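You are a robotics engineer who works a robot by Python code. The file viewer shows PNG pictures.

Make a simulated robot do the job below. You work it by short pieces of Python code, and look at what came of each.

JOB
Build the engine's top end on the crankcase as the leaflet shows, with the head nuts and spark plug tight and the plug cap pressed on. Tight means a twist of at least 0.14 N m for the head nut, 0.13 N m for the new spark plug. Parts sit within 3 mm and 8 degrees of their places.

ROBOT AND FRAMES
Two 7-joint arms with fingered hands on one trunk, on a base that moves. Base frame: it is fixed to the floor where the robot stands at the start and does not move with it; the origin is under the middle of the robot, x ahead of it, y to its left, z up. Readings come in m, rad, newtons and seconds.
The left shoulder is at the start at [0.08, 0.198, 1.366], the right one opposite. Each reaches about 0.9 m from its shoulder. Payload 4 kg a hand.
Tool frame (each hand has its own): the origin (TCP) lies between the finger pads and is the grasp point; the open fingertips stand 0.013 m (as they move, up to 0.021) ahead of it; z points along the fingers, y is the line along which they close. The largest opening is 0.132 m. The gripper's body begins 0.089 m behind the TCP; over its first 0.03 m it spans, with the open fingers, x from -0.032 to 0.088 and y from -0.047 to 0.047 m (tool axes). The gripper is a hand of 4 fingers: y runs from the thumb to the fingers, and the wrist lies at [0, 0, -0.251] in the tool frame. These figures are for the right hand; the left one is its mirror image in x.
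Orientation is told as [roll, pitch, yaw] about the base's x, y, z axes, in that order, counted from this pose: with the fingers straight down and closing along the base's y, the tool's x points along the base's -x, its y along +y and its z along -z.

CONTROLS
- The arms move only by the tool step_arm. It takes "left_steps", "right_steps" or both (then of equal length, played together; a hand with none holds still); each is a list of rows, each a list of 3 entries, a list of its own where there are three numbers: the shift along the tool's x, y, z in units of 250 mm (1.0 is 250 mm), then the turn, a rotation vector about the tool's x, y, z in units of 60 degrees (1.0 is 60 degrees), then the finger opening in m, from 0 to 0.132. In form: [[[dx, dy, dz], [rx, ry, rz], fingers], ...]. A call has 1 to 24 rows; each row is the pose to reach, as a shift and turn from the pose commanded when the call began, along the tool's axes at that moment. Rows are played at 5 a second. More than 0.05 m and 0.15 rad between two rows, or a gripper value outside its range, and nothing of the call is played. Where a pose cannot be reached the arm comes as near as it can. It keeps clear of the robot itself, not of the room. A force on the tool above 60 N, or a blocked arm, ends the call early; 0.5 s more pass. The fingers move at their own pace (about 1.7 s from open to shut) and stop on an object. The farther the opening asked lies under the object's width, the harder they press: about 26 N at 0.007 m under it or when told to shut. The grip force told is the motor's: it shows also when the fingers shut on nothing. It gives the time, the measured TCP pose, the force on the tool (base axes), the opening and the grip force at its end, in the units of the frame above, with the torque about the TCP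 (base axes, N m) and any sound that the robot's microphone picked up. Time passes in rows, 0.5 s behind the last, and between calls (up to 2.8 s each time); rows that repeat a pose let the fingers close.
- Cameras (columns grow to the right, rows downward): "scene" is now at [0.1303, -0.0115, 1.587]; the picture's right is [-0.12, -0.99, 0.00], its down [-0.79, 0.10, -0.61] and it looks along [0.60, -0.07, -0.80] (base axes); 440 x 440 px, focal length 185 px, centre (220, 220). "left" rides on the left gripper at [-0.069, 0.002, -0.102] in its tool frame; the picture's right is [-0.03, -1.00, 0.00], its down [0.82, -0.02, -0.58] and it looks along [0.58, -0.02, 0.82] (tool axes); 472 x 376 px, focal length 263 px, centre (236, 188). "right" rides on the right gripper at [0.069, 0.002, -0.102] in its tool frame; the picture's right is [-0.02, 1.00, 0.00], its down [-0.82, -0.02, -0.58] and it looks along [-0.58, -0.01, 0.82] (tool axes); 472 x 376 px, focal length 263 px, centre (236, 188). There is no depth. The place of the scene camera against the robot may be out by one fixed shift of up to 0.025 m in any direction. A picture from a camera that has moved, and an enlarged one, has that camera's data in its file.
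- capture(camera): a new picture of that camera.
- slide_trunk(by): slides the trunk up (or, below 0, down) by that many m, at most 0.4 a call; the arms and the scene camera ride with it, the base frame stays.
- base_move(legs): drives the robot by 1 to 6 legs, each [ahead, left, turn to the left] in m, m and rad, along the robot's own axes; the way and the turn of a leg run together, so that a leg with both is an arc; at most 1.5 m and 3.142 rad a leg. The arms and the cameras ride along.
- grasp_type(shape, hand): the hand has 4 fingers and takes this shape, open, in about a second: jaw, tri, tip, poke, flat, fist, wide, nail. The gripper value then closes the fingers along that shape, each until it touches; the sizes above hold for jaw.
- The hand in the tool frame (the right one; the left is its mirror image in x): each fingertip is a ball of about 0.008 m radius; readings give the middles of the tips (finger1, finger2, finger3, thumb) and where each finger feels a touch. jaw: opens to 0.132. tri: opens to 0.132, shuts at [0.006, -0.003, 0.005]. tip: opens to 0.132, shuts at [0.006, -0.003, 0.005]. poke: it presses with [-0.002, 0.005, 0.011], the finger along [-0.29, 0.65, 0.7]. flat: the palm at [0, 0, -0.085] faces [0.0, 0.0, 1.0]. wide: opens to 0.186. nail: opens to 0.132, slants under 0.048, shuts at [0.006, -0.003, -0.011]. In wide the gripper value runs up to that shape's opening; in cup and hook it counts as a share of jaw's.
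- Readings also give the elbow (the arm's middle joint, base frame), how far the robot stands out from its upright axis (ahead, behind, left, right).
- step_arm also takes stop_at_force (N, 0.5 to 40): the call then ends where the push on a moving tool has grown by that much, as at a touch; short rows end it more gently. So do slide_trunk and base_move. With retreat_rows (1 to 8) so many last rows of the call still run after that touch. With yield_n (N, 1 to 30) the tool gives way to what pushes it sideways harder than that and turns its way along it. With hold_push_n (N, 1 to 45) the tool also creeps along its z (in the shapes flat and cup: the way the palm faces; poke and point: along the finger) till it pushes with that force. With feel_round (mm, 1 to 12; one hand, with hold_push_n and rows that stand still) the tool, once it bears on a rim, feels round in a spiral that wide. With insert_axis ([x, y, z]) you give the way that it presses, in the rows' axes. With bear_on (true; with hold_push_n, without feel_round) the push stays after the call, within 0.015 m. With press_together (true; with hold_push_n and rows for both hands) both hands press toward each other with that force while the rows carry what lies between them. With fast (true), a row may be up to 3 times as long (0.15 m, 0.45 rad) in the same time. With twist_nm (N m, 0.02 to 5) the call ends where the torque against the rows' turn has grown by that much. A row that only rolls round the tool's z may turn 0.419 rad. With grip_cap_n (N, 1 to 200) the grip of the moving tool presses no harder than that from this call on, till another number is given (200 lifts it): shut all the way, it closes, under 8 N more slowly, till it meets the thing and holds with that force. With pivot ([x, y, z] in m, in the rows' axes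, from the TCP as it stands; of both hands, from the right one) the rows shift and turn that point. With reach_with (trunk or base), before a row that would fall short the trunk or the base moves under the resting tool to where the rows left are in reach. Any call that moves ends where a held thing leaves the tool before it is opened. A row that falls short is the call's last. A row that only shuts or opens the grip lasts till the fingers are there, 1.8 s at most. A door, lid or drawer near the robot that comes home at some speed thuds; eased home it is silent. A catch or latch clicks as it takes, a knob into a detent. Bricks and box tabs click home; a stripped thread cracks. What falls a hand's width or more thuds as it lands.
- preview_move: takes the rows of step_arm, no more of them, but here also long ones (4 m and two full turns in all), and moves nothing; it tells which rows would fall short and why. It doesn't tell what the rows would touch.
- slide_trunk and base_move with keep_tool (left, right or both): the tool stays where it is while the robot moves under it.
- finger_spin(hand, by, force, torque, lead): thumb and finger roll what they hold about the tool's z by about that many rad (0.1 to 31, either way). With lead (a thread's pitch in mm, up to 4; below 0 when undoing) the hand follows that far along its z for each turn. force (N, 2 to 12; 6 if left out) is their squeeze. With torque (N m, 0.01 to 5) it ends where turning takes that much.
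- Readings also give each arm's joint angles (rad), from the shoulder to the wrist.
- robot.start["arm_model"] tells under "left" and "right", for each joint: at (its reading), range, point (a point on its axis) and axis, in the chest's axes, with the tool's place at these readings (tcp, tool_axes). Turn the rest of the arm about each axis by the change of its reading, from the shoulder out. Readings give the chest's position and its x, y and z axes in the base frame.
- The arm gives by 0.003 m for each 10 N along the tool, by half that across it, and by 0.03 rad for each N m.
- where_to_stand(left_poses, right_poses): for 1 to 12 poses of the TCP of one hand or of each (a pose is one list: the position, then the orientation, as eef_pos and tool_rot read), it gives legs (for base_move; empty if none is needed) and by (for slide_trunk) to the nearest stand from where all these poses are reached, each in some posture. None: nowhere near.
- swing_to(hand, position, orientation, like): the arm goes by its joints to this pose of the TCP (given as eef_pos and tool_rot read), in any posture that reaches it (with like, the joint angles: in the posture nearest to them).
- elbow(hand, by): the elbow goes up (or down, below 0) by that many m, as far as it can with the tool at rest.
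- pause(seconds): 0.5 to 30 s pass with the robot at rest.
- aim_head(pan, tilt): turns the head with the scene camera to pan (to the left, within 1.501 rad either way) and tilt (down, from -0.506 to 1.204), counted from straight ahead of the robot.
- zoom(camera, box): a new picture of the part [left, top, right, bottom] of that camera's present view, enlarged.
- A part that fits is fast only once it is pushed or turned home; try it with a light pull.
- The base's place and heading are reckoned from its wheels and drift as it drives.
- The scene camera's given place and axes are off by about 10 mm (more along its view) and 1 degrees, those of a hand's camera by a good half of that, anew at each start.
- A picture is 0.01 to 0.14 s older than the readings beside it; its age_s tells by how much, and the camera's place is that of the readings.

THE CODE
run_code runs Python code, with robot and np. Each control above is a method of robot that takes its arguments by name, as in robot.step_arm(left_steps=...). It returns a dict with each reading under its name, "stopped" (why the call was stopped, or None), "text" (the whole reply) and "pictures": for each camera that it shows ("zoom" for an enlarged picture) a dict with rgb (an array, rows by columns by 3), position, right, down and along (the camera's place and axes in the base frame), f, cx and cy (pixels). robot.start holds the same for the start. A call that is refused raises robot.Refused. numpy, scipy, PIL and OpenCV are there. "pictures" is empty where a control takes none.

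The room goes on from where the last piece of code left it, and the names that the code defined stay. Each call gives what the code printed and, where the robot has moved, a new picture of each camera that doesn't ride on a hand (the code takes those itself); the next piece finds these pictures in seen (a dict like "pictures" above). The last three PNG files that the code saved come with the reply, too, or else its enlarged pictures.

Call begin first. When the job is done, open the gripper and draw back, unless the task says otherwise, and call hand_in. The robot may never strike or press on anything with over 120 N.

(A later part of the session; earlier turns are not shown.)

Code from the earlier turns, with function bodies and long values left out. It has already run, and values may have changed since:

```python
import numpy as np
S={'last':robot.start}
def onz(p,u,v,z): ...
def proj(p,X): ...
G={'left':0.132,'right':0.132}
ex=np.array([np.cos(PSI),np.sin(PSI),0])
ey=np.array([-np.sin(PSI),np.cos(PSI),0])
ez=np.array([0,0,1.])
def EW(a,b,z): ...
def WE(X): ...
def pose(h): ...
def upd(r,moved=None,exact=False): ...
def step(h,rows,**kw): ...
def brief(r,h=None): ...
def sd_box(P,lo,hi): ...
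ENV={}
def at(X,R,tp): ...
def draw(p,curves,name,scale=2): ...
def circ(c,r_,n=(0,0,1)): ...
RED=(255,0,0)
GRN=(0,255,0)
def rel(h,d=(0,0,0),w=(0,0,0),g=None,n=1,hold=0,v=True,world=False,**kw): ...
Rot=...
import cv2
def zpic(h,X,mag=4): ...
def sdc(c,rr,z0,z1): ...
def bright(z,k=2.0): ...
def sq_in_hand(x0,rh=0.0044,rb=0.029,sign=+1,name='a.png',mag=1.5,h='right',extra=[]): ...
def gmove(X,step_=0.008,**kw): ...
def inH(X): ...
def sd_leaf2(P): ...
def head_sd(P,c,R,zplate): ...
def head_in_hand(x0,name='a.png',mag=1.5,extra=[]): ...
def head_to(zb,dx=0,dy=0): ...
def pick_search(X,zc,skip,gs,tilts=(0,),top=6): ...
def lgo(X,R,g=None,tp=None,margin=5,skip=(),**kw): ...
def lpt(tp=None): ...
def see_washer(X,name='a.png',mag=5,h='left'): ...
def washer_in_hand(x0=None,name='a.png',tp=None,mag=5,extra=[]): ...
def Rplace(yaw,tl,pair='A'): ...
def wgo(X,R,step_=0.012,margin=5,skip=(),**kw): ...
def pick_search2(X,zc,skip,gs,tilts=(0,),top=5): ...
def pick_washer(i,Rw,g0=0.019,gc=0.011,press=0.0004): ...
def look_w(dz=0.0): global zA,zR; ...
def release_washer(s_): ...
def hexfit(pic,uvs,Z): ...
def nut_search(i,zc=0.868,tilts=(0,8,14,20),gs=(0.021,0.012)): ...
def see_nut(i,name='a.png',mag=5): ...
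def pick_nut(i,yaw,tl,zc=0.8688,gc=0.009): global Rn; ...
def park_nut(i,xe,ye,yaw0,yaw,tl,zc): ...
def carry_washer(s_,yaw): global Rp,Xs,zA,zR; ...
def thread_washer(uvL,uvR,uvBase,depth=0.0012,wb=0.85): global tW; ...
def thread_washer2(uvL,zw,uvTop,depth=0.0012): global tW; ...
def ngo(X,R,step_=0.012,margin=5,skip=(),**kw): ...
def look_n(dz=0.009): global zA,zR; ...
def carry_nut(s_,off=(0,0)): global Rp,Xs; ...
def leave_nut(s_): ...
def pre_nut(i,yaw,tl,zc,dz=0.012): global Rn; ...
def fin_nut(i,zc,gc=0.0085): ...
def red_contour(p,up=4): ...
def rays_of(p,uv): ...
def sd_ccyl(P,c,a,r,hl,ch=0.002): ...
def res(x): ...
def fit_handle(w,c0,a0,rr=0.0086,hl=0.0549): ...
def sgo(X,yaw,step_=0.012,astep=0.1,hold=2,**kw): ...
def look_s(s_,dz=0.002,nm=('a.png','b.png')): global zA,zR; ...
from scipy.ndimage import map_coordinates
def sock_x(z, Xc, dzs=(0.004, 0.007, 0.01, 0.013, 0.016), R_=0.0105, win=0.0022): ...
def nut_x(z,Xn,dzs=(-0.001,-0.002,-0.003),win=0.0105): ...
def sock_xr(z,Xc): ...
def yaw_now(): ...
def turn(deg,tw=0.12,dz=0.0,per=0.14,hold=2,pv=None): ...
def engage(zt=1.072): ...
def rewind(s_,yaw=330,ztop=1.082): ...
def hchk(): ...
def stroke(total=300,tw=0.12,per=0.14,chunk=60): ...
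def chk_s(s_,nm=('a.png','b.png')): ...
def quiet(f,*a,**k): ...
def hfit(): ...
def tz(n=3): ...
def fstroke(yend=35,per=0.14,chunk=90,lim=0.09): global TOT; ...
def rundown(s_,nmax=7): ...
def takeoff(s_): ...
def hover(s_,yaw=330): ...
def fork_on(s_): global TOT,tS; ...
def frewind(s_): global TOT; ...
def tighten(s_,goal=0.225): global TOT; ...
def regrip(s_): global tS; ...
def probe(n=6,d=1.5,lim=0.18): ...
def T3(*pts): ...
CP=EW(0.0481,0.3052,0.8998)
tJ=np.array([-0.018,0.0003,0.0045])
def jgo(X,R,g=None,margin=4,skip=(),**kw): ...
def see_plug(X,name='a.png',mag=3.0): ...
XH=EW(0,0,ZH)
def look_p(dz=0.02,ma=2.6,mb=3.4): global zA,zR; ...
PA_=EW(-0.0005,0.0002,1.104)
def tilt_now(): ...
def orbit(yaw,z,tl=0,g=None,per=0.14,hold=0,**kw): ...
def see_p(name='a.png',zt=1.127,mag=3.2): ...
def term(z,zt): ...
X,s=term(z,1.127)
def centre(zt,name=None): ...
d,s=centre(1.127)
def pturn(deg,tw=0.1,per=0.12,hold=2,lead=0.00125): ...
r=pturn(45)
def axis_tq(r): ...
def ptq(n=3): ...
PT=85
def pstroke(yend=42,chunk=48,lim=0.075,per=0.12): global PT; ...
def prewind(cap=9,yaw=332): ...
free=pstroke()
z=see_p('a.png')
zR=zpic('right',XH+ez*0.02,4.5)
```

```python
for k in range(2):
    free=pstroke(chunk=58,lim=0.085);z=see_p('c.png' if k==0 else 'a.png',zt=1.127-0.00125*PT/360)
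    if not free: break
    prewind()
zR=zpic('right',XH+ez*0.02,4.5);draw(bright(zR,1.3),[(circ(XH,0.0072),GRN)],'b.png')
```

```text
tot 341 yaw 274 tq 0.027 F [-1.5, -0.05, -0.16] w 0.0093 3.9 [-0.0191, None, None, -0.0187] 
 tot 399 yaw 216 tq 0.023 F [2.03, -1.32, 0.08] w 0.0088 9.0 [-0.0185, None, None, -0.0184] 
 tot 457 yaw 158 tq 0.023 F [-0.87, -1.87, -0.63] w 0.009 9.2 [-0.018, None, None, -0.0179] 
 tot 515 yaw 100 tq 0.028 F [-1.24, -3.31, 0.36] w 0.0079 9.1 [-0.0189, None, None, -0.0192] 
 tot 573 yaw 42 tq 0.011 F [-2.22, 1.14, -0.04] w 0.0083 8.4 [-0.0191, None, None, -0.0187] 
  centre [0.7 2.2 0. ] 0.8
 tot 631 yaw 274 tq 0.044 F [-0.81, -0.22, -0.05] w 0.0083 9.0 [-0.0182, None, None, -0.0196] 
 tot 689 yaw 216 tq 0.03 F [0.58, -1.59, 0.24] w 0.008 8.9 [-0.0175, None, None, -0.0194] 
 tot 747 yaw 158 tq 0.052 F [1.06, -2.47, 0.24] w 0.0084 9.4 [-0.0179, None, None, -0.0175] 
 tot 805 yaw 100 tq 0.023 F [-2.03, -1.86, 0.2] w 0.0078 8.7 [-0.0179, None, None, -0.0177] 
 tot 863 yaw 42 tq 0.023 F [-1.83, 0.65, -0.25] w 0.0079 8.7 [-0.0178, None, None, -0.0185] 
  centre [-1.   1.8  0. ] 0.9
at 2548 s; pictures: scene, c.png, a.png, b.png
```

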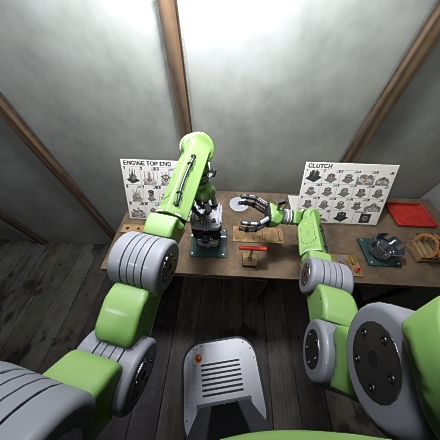

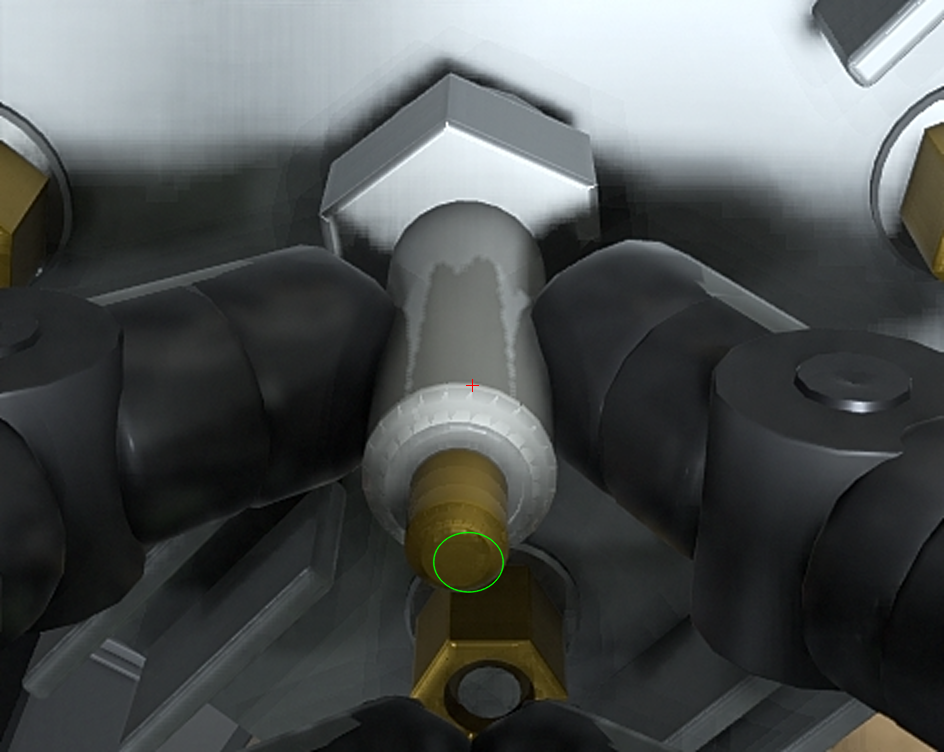

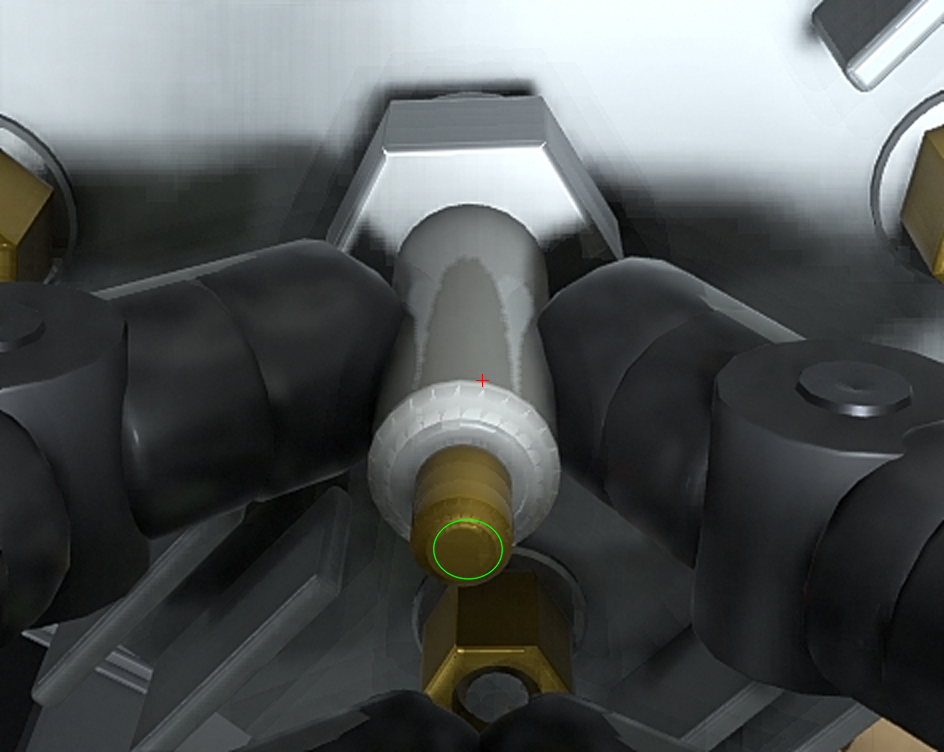

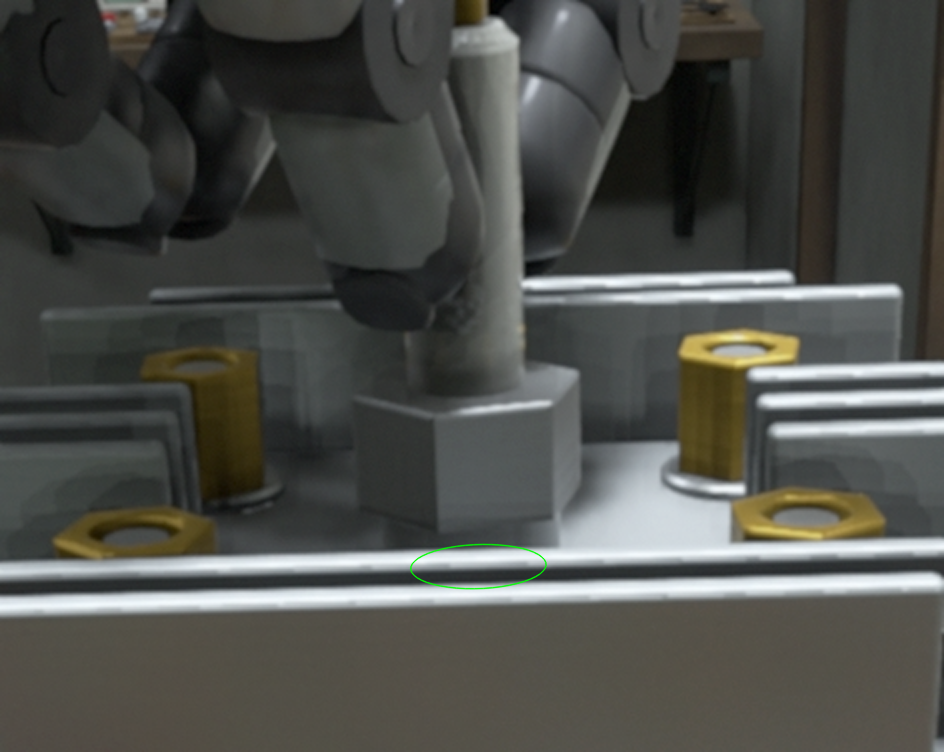

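```python
for k in range(2):
    r=rel('left',g=0.005,hold=1,grip_cap_n=14,v=False)
    z=see_p('c.png',zt=1.127-0.00125*PT/360)
    free=pstroke(chunk=42 if k==0 else 29,lim=0.085,per=0.09);z=see_p('a.png',zt=1.127-0.00125*PT/360)
    if not free: break
    prewind()
zR=zpic('right',XH+ez*0.02,4.5);draw(bright(zR,1.3),[(circ(XH,0.0072),GRN)],'b.png')
```

```text
tot 905 yaw 290 tq 0.026 F [0.26, -0.23, 0.16] w 0.0087 14.1 [-0.0192, None, None, -0.0173] 
 tot 947 yaw 248 tq 0.019 F [0.87, -0.78, 1.44] w 0.0083 12.2 [-0.0183, None, None, -0.0177] 
 tot 989 yaw 206 tq -0.0 F [-0.58, -2.49, -0.36] w 0.0084 11.6 [-0.0197, None, None, -0.0177] 
 tot 1031 yaw 164 tq 0.034 F [-0.02, -2.8, -0.22] w 0.0073 8.9 [-0.0185, None, None, -0.0184] 
 tot 1073 yaw 122 tq 0.038 F [-0.58, -0.31, 0.23] w 0.0078 12.0 [-0.0187, None, None, -0.0176] 
 tot 1114 yaw 80 tq 0.045 F [-2.12, -0.09, 0.26] w 0.0082 12.2 [-0.0197, None, None, -0.018] 
 tot 1153 yaw 42 tq 0.019 F [-2.55, 1.78, -0.1] w 0.0081 11.3 [-0.0195, None, None, -0.0179] 
  centre [-0.4  1.7  0. ] 0.88
 tot 1182 yaw 303 tq 0.042 F [-1.02, -0.69, 0.18] w 0.0093 13.7 [-0.0187, None, None, -0.0189] 
 tot 1211 yaw 274 tq 0.011 F [1.2, 1.17, 0.01] w 0.0094 13.9 [-0.019, None, None, -0.0191] 
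 tot 1240 yaw 245 tq 0.032 F [0.94, -1.34, -0.11] w 0.0069 8.3 [-0.0194, None, None, -0.0187] 
 tot 1269 yaw 216 tq 0.01 F [0.53, -1.62, 0.03] w 0.0074 9.2 [-0.0182, None, None, -0.0192] 
 tot 1298 yaw 187 tq 0.009 F [1.29, -1.79, 0.16] w 0.007 7.1 [-0.0185, None, None, -0.0193] 
 tot 1327 yaw 158 tq 0.035 F [0.13, -1.05, -0.27] w 0.007 6.7 [-0.0184, None, None, -0.0189] 
 tot 1356 yaw 129 tq 0.034 F [-0.5, -0.99, -0.15] w 0.0071 7.6 [-0.0197, None, None, -0.0183] 
 tot 1385 yaw 100 tq 0.009 F [-2.31, -0.71, -0.03] w 0.0071 7.4 [-0.0188, None, None, -0.0185] 
 tot 1414 yaw 71 tq 0.048 F [-2.08, -1.2, 0.2] w 0.0074 9.8 [-0.0192, None, None, -0.0181] 
 tot 1442 yaw 42 tq 0.017 F [-2.07, 0.84, 0.34] w 0.0068 3.9 [-0.0182, None, None, -0.0177] 
  centre [-0.5  0.9  0. ] 0.92
at 2618 s; pictures: scene, c.png, a.png, b.png
```

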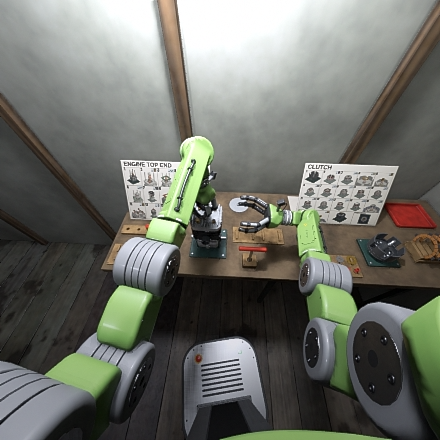

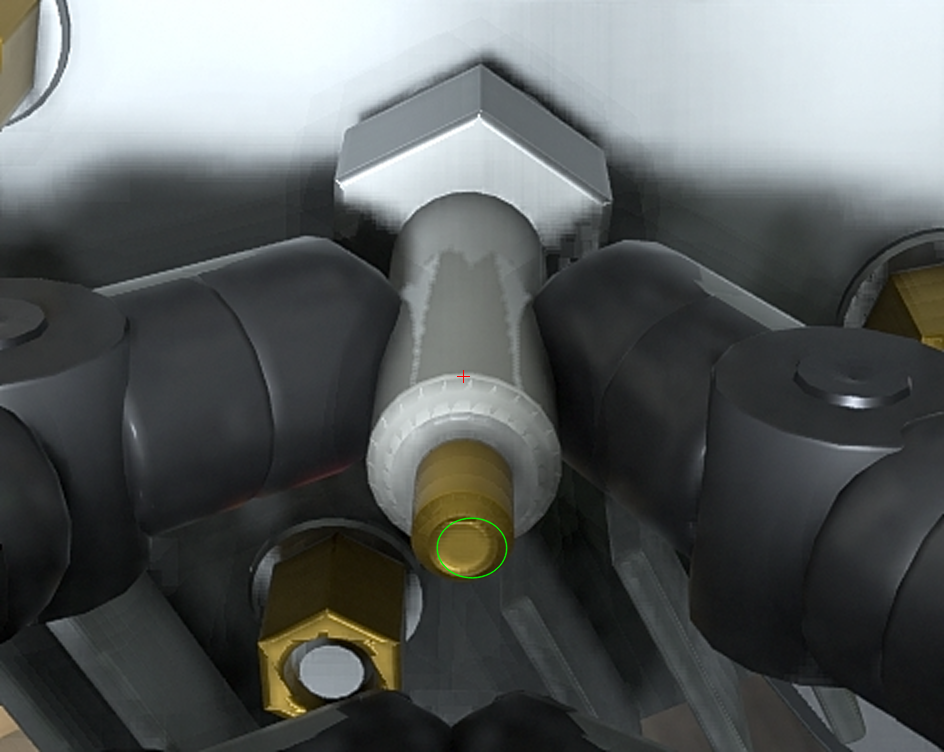

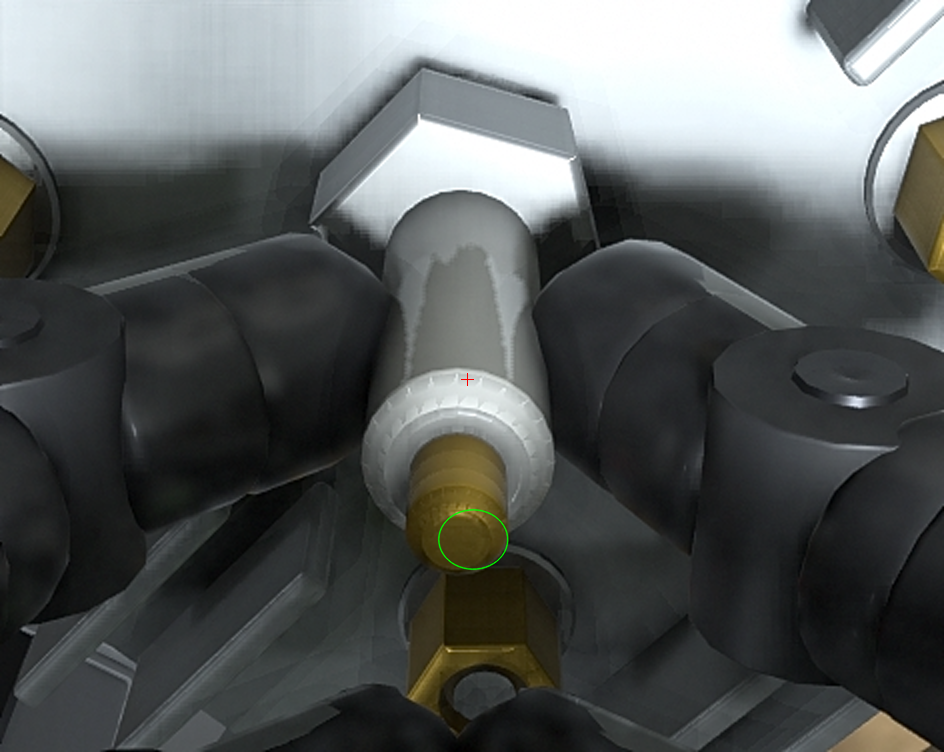

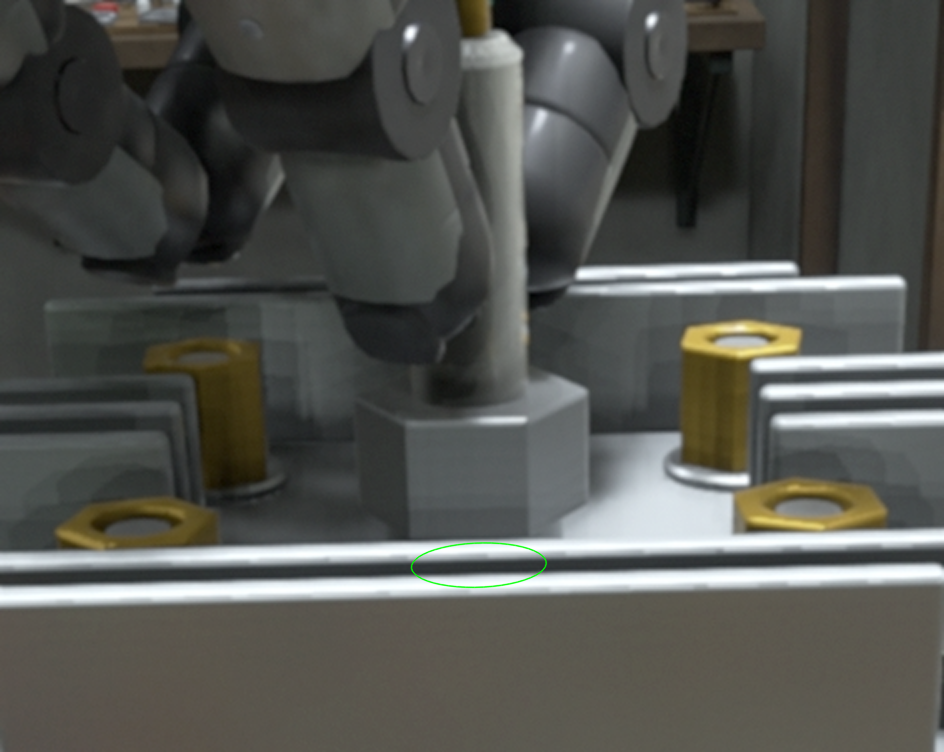

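```python
r=rel('left',g=0.0,hold=3,grip_cap_n=18)
z=see_p('c.png',zt=1.122)
free=pstroke(yend=160,chunk=22,lim=0.085,per=0.07);z=see_p('a.png',zt=1.122)
zR=zpic('right',XH+ez*0.02,4.5);draw(bright(zR,1.3),[(circ(XH,0.0072),GRN)],'b.png')
```

```text
left est [0.6086 0.0072 1.1016] rpy [-0.    -0.003 -0.679] F [-1.2, -1.0, 0.3] T [0.02, 0.04, -0.04] w 0.0083 gf 18.1 q [-0.368, 0.321, 1.344, 0.187, 0.874, -2.346, 2.135]
  | left_mean force: [-0.7, -1.02, -0.1]
  | left_touch: [[-0.0187, 0.0054, 0.0049], -, -, [-0.0181, -0.0059, 0.0058]]
  | right_mean force: [-0.08, 0.06, 0.24]
  | stops so far: 3, the hardest at 115 N
 tot 1465 yaw 310 tq 0.04 F [0.14, -0.23, 0.35] w 0.0084 17.8 [-0.0183, None, None, -0.0181] 
 tot 1486 yaw 288 tq 0.037 F [-0.93, -0.13, 0.07] w 0.0083 17.2 [-0.0174, None, None, -0.0197] 
 tot 1508 yaw 266 tq 0.151 F [-2.4, -0.33, 0.02] w 0.008 17.8 [-0.0188, None, None, -0.0192]
at 2628 s; pictures: scene, c.png, a.png, b.png
```

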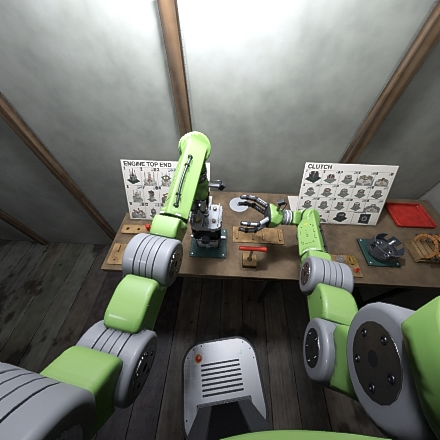

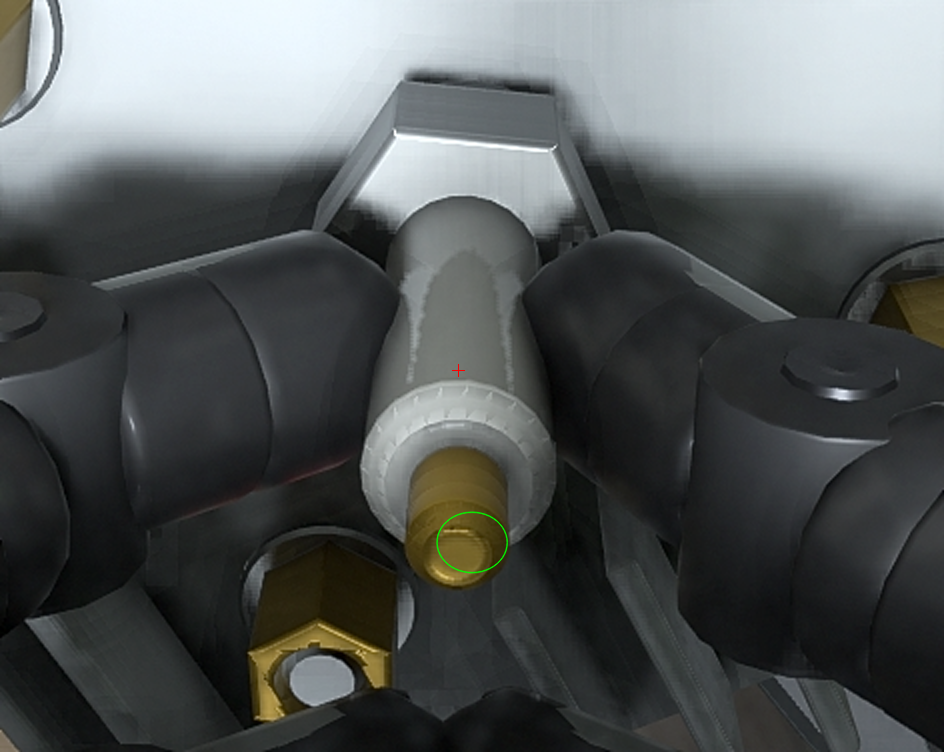

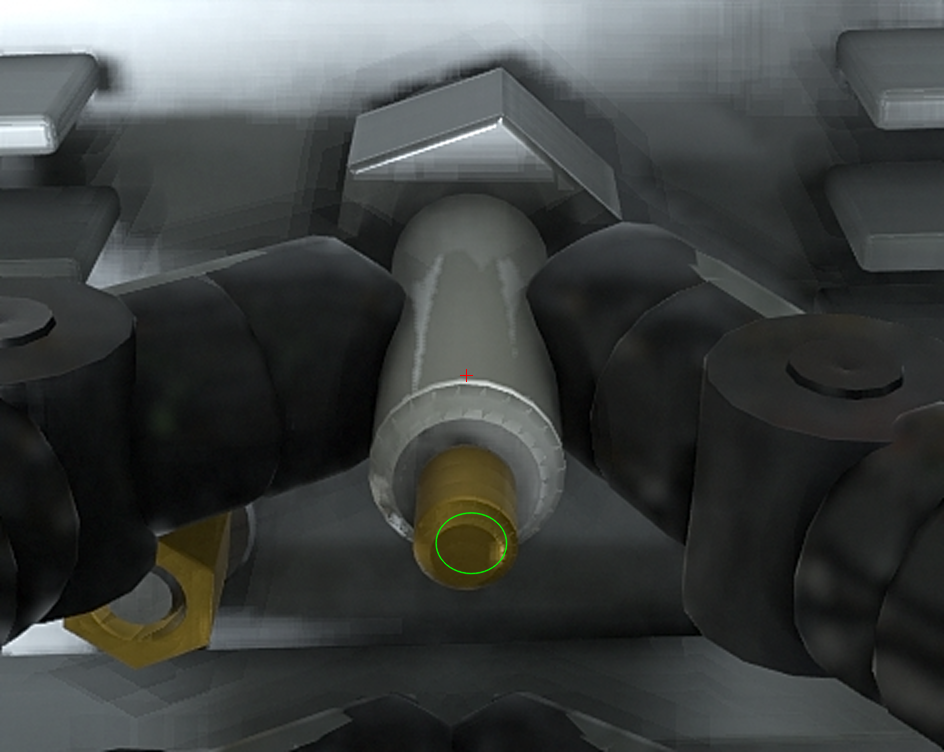

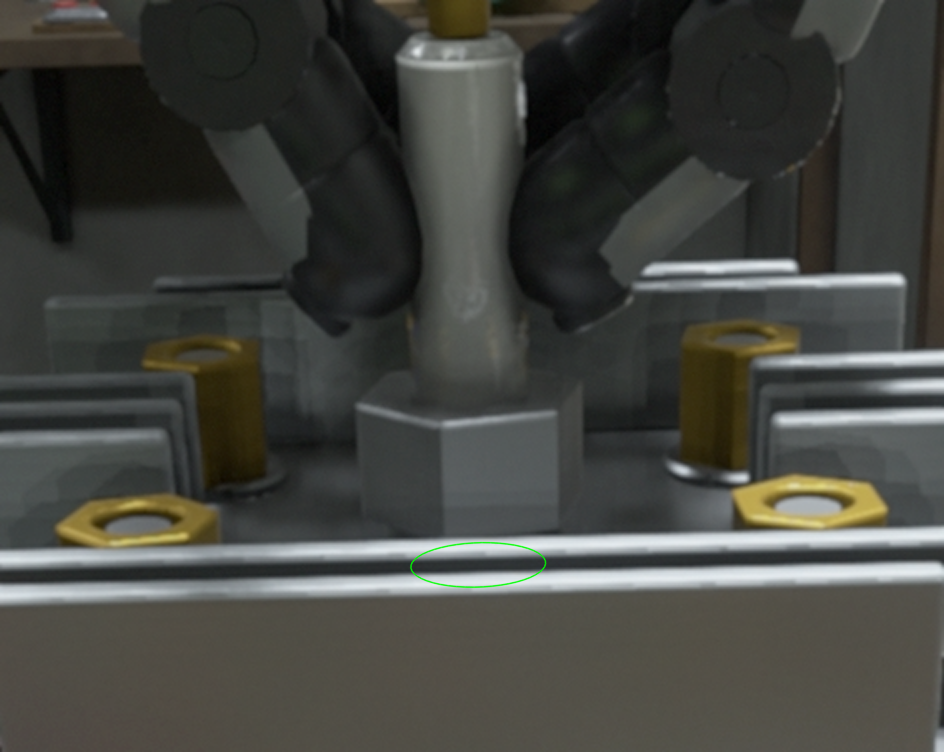

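```python
def hexang(name=None,ZT_=1.0808):
    z=zpic('left',np.array([PA_[0],PA_[1],1.085]),3.5)
    im=cv2.GaussianBlur(np.asarray(z['rgb']).astype(np.float32).mean(2),(0,0),1.0);g=np.hypot(*np.gradient(im));g=np.minimum(g,np.percentile(g,97))
    v=np.array(z['position'])-PA_;v[2]=0;v/=np.linalg.norm(v)
    def pts(x):
        c=np.array([PA_[0],PA_[1],ZT_])+x[0]*ex+x[1]*ey;K=[c+0.012*(np.cos(np.radians(x[2]+60*k))*ex+np.sin(np.radians(x[2]+60*k))*ey) for k in range(7)];P=[]
        for a,b in zip(K[:-1],K[1:]):
            for t in np.linspace(0,1,16):
                q=a+t*(b-a)
                if (q-c)@v>0.004: P+=[q,q-ez*0.0115]
        return np.array(P),np.array(K)
    def sc(x):
        uv=proj(z,pts(x)[0]);return map_coordinates(g,[uv[:,1]-0.5,uv[:,0]-0.5],order=1).mean()
    c=[(i*0.0005,j*0.0005,a) for i in range(-4,5) for j in range(-4,5) for a in range(0,60,3)];s=[sc(x) for x in c];x=np.array(c[int(np.argmax(s))])
    for st in (1,0.4):
        c=[x+np.array([i*0.0002,j*0.0002,k*1.0])*st for i in range(-2,3) for j in range(-2,3) for k in range(-2,3)];s=[sc(q) for q in c];x=c[int(np.argmax(s))]
    if name: draw(bright(z,1.2),[(pts(x)[1],GRN)],name)
    return x[2]%60
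print('tq',ptq(5),'hex',hexang('c.png'))
r=rel('left',g=0.0,hold=3,grip_cap_n=26,v=False);print(r['left_grip_force'],r['left_gripper_width'])
for k in range(4):
    r=quiet(pturn,6,tw=0.12,per=0.035,lead=0);t=ptq(4)
    print('yaw',round(yaw_now(),1),'tq',round(axis_tq(r),3),round(t,3),'hex',round(hexang('a.png'),1),r['left_mean force'],r['left_grip_force'],r['left_gripper_width'],r['left_touch'],r['stopped'] or '')
    if t>0.2: break
```

```text
tq 0.1414830503804732 hex 14.4
26.2 0.0081
yaw 260.2 tq 0.148 0.156 hex 14.0 [-0.22, -1.0, -0.06] 25.7 0.0081 [[-0.0186, 0.0057, 0.0036], None, None, [-0.0179, -0.0056, 0.0049]] 
yaw 254.3 tq 0.136 0.161 hex 13.6 [1.0, -1.05, 0.12] 26.0 0.0082 [[-0.0179, 0.0062, 0.0044], None, None, [-0.0189, -0.0062, 0.0041]] 
yaw 248.4 tq 0.225 0.178 hex 10.0 [-0.28, -0.98, 0.09] 26.2 0.0081 [[-0.0181, 0.0072, 0.0038], None, None, [-0.0179, -0.0062, 0.0044]] 
yaw 242.4 tq 0.196 0.202 hex 9.4 [-1.33, -0.29, 0.22] 25.7 0.0082 [[-0.0192, 0.0065, 0.0043], None, None, [-0.0192, -0.0063, 0.0052]]
at 2646 s; pictures: scene, c.png, a.png
```

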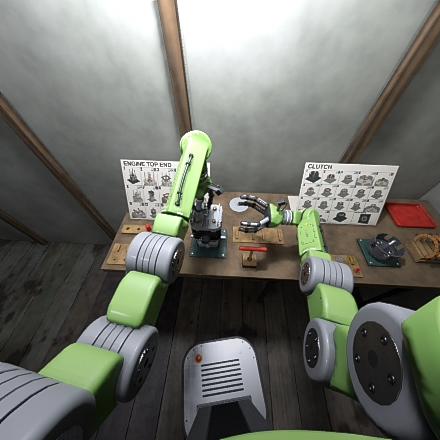

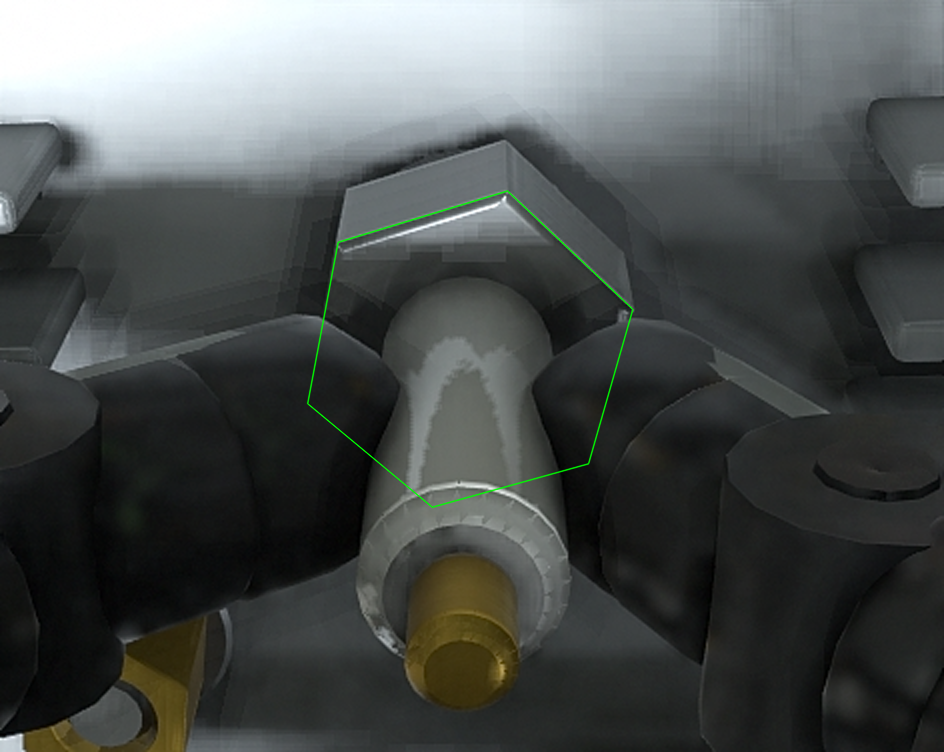

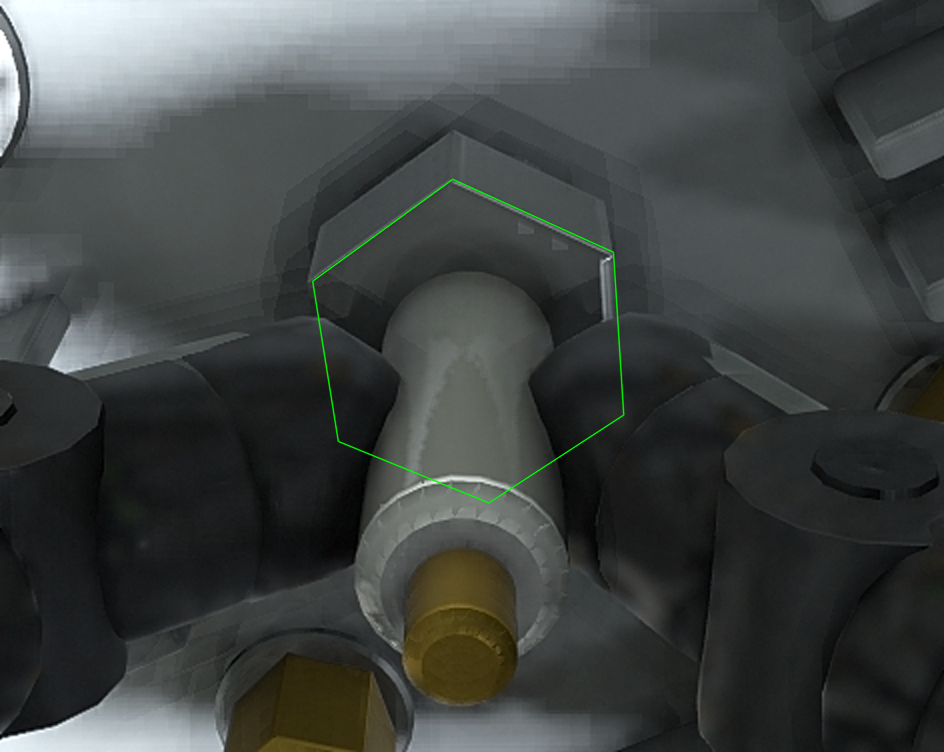

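```python
for k in range(3):
    r=quiet(pturn,6,tw=0.12,per=0.035,lead=0);t=ptq(5)
    print('yaw',round(yaw_now(),1),'tq',round(axis_tq(r),3),round(t,3),'hex',round(hexang('a.png'),1),r['left_mean force'],r['left_grip_force'],r['left_gripper_width'],r['stopped'] or '',[l for l in r['text'].split('\n') if not l.startswith(('time','left_','right_','trunk','robot x','stands','chest','head','stops so','left joints'))])
    if t>0.215: break
r=rel('left',g=0.03,hold=5)
print('hex after release',hexang('b.png'))
```

```text
yaw 236.4 tq 0.213 0.231 hex 5.6 [-0.16, -0.77, -0.13] 25.7 0.0083  []
left est [0.6363 0.0087 1.1016] rpy [ 0.003  0.003 -2.348] F [0.6, -0.8, 1.2] T [0.01, -0.01, 0.0] w 0.0295 gf 0.2 q [-0.351, 0.471, 0.981, 0.513, 1.031, -2.559, 0.602]
  | left_mean force: [0.17, -0.14, -0.8]
  | right_mean force: [0.08, 0.07, 0.06]
  | stops so far: 3, the hardest at 115 N
hex after release 6.0
at 2654 s; pictures: scene, a.png, b.png
```

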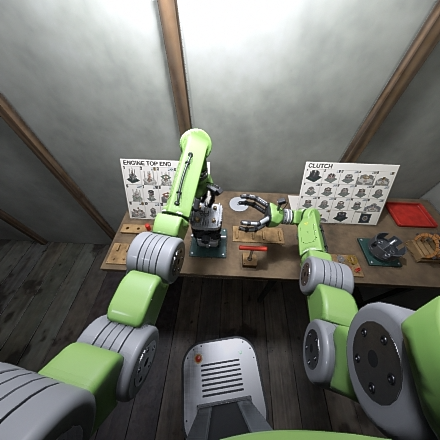

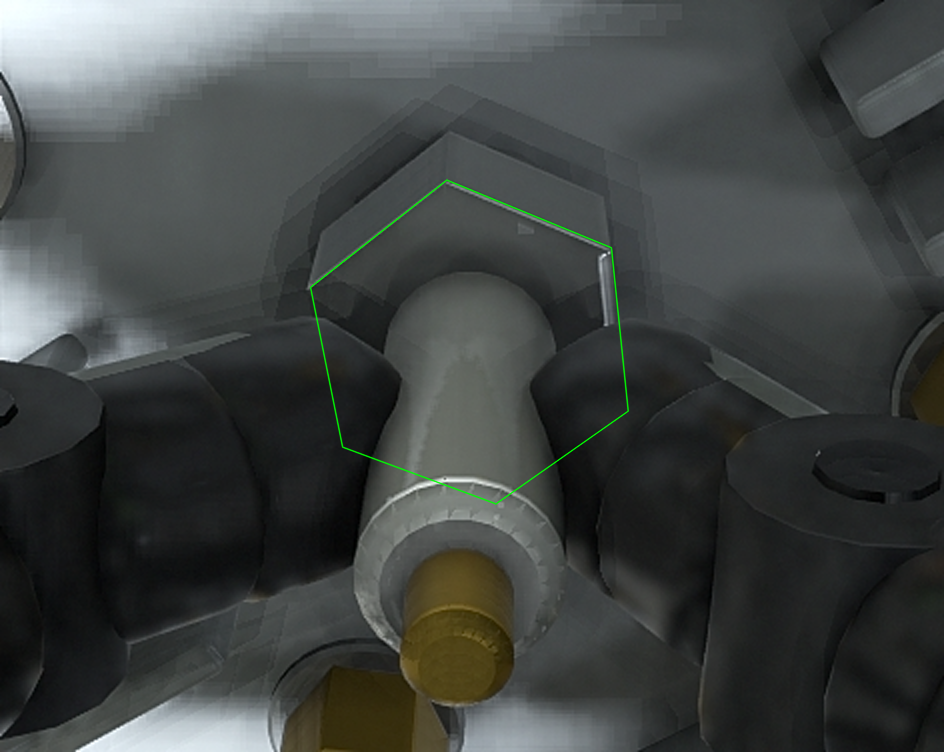

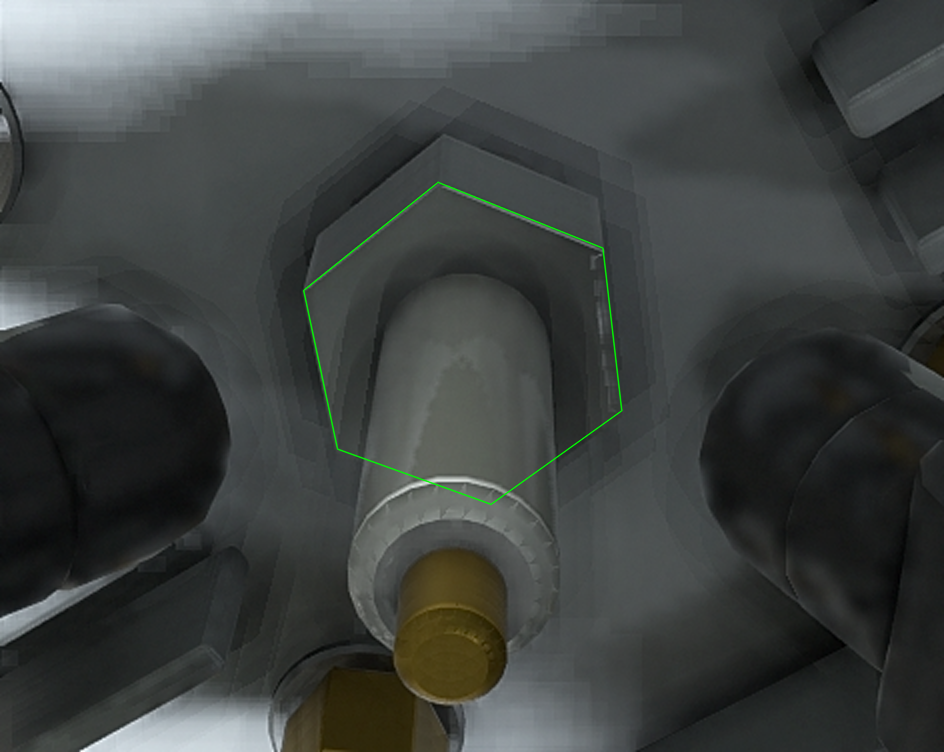

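```python
r=rel('left',ez*0.05,n=8,world=True,hold=1,stop_at_force=4,v=False)
zR=zpic('right',XH+ez*0.03,3.5);draw(bright(zR,1.3),[(circ(XH,0.0072),GRN),(circ(EW(0,0,1.1216),0.003),GRN)],'b.png');zPlug=zR
ENV['plug']=lambda P:np.minimum(sdc(PA_,0.012,1.06,1.081)(P),sdc(PA_,0.006,1.06,1.1225)(P))
Rp=Rplace(180,14)
jgo(EW(0,0.10,1.16),Rplace(205,8),g=0.04)
jgo(EW(0,0.21,1.15),Rp)
CG=np.array([CP[0],CP[1],0.892])
jgo(CG+ez*0.05,Rp,g=0.04,hold=1)
jgo(CG,Rp,g=0.036,step_=0.006,hold=2,margin=3)
def see_cap(X,name='a.png',mag=3.0):
    z=zpic('left',X-ez*0.008,mag)
    draw(bright(z,1.2),[(circ(X,0.0075),GRN),(circ(X-ez*0.003,0.0105),GRN),(lpt(tJ)[None],(0,0,255))],name);return z
z=see_cap(CP)
```

```text
Traceback (most recent call last):
  File "code99", line 3, in smove
    b,e=pathclear(h,p1,R1,shape,kw.get('g'),12,skip)
        ~~~~~~~~~^^^^^^^^^^^^^^^^^^^^^^^^^^^^^^^^^^^
  File "code53", line 17, in pathclear
    c=clear(h,p,R,shape,G[h] if g is None else g,skip,1)[0]
      ~~~~~^^^^^^^^^^^^^^^^^^^^^^^^^^^^^^^^^^^^^^^^^^^^^
  File "code29", line 113, in clear
    d=f(W)-Rr;i=np.argmin(d);out.append((round(float(d[i])*1000,1),k,N[i]))
      ~^^^
  File "code29", line 104, in <lambda>
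    ENV['bigpeg']=lambda P: sd_cylz(P,PT['bigpeg'],0.007,ZB,0.8645)
                                      ~~^^^^^^^^^^
IndexError: invalid index to scalar variable.
at 2656 s; pictures: scene, b.png
```

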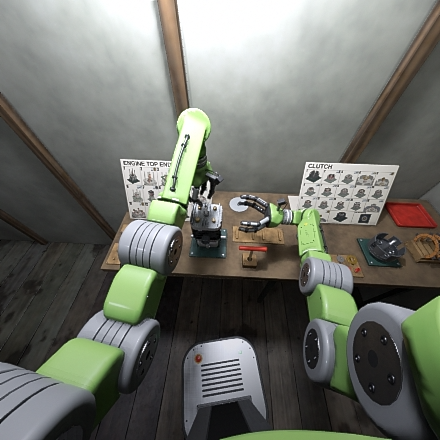

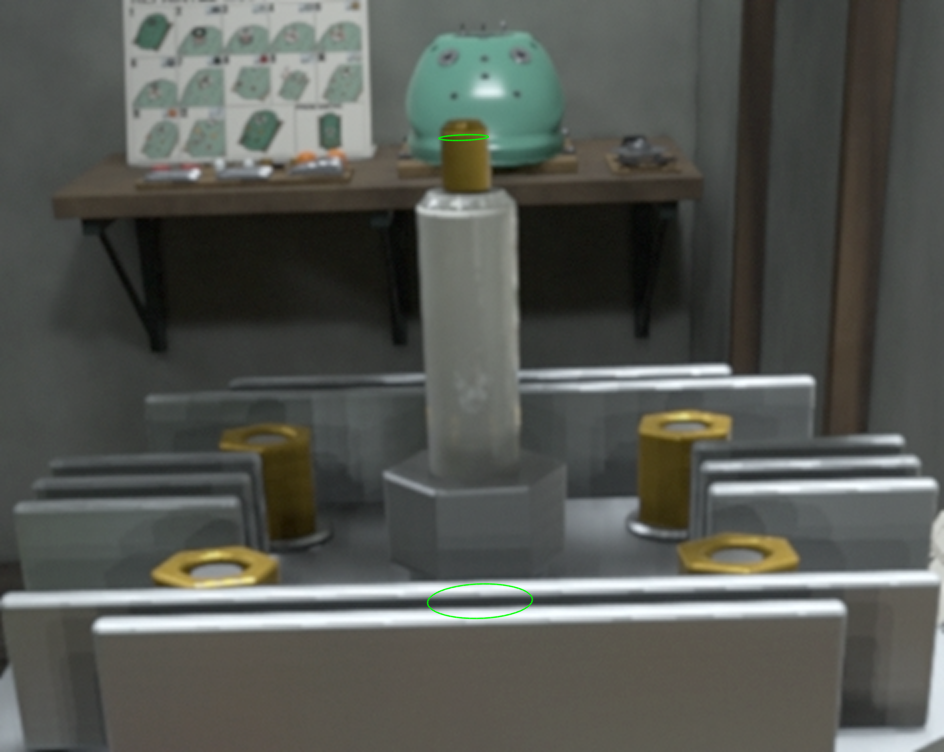

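```python
bad=[]
for k in list(ENV):
    try: ENV[k](np.zeros((2,3)))
    except Exception as e: bad.append(k);del ENV[k]
print(bad)
ENV['pegs']=lambda P:sd_box(WE(P),[-0.13,0.19,0.85],[-0.04,0.45,0.875])
print({k:round(float(f(lpt(tJ)[None])[0]),3) for k,f in ENV.items()})
jgo(EW(0,0.10,1.16),Rplace(205,8),g=0.04)
jgo(EW(0,0.21,1.15),Rp)
CG=np.array([CP[0],CP[1],0.892])
jgo(CG+ez*0.05,Rp,g=0.04,hold=1)
jgo(CG,Rp,g=0.036,step_=0.006,hold=2,margin=3)
def see_cap(X,name='a.png',mag=3.0):
    z=zpic('left',X-ez*0.008,mag)
    draw(bright(z,1.2),[(circ(X,0.0075),GRN),(circ(X-ez*0.003,0.0105),GRN),(lpt(tJ)[None],(0,0,255))],name);return z
z=see_cap(CP)
```

```text
['bigpeg', 'peg0', 'peg1', 'peg2', 'peg3', 'peg4']
{'studFL': 0.08, 'studBL': 0.08, 'studBR': 0.081, 'studFR': 0.081, 'deck': 0.193, 'crank': 0.222, 'table': 0.297, 'board': 0.348, 'rail0': 0.4, 'rail1': 0.433, 'rail2': 0.467, 'leaflet': 0.2, 'wrench': 0.229, 'block': 0.393, 'gstand': 0.305, 'leaf2': 0.433, 'hub': 0.762, 'disc': 0.525, 'cylE': 0.101, 'stub': 0.146, 'disc2': 0.361, 'headE': 0.073, 'wFL': 0.089, 'rail3': 0.504, 'peg5': 0.507, 'baseplate': 0.283, 'wBL': 0.089, 'wBR': 0.089, 'wFR': 0.089, 'nFL': 0.073, 'nBL': 0.073, 'nBR': 0.074, 'nFR': 0.074, 'cap': 0.387, 'rhand': 0.149, 'plug': 0.025, 'pegs': 0.334}
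[-0.0006  0.0997  1.1609] 0.0396 0.0 None None 1.412
[-0.0009  0.2107  1.1492] 0.0393 0.0 None None 1.412
[0.05   0.3039 0.942 ] 0.0393 0.0 None None 1.412
[0.049  0.3055 0.8918] 0.0365 0.0 None [-0.41, 0.43, 0.09] 1.412
at 2664 s; pictures: scene, a.png
```

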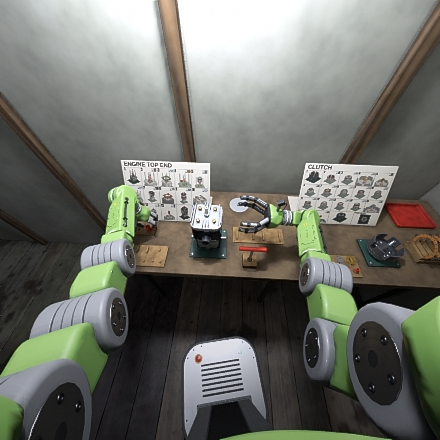

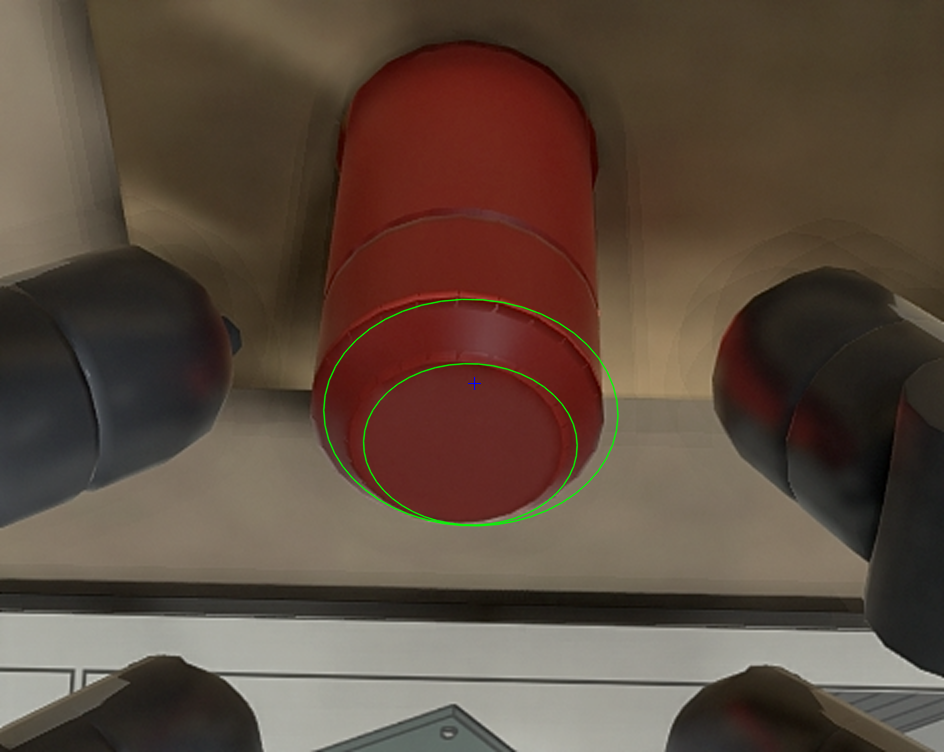

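```python
X=onz(z,458/2,440/2,0.8998);print(WE(X));dd=X-lpt(tJ);dd[2]=-0.0005
r=rel('left',dd,n=2,world=True,g=0.027,hold=3,v=False)
r=rel('left',g=0.013,hold=5,grip_cap_n=7)
z=see_cap(X,'c.png')
r=rel('left',ez*0.008,n=5,world=True,hold=2,stop_at_force=4)
z=see_cap(X+ez*0.008,'b.png')
r=rel('left',ez*0.03,n=10,world=True,hold=2)
z=see_cap(X+ez*0.038,'a.png',2.2)
```

```text
[0.0473 0.3043 0.8998]
left est [0.7438 0.2817 0.8997] rpy [0.003 0.245 2.952] F [0.5, 0.3, 0.2] T [0.02, 0.0, -0.01] w 0.0172 gf 7.2 q [0.171, 0.745, 0.166, 0.552, 0.517, -1.463, -1.529]
  | left_mean force: [-0.04, 0.03, 0.0]
  | left_touch: [[-0.0171, 0.0105, 0.0049], -, -, [-0.017, -0.0112, 0.0045]]
  | right_mean force: [-0.11, -0.02, -0.08]
  | stops so far: 3, the hardest at 115 N
left est [0.7437 0.2815 0.9077] rpy [0.003 0.245 2.952] F [0.1, -0.8, 0.7] T [0.01, 0.01, -0.02] w 0.0172 gf 6.9 q [0.173, 0.723, 0.199, 0.572, 0.531, -1.501, -1.511]
  | left_mean force: [-0.06, -0.04, -0.41]
  | left_touch: [[-0.0179, 0.0105, 0.005], -, -, [-0.0177, -0.0107, 0.0048]]
  | right_mean force: [0.23, 0.1, -0.2]
  | stops so far: 3, the hardest at 115 N
left est [0.7437 0.2817 0.9379] rpy [0.003 0.245 2.952] F [0.8, -1.0, -0.5] T [-0.02, 0.02, 0.0] w 0.0172 gf 7.2 q [0.173, 0.661, 0.304, 0.63, 0.579, -1.63, -1.45]
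  | left_mean force: [-0.02, 0.32, -0.38]
  | left_touch: [[-0.0173, 0.0096, 0.005], -, -, [-0.0166, -0.0106, 0.0055]]
  | right_mean force: [-0.18, -0.2, 0.31]
  | stops so far: 3, the hardest at 115 N
at 2672 s; pictures: scene, c.png, b.png, a.png
```

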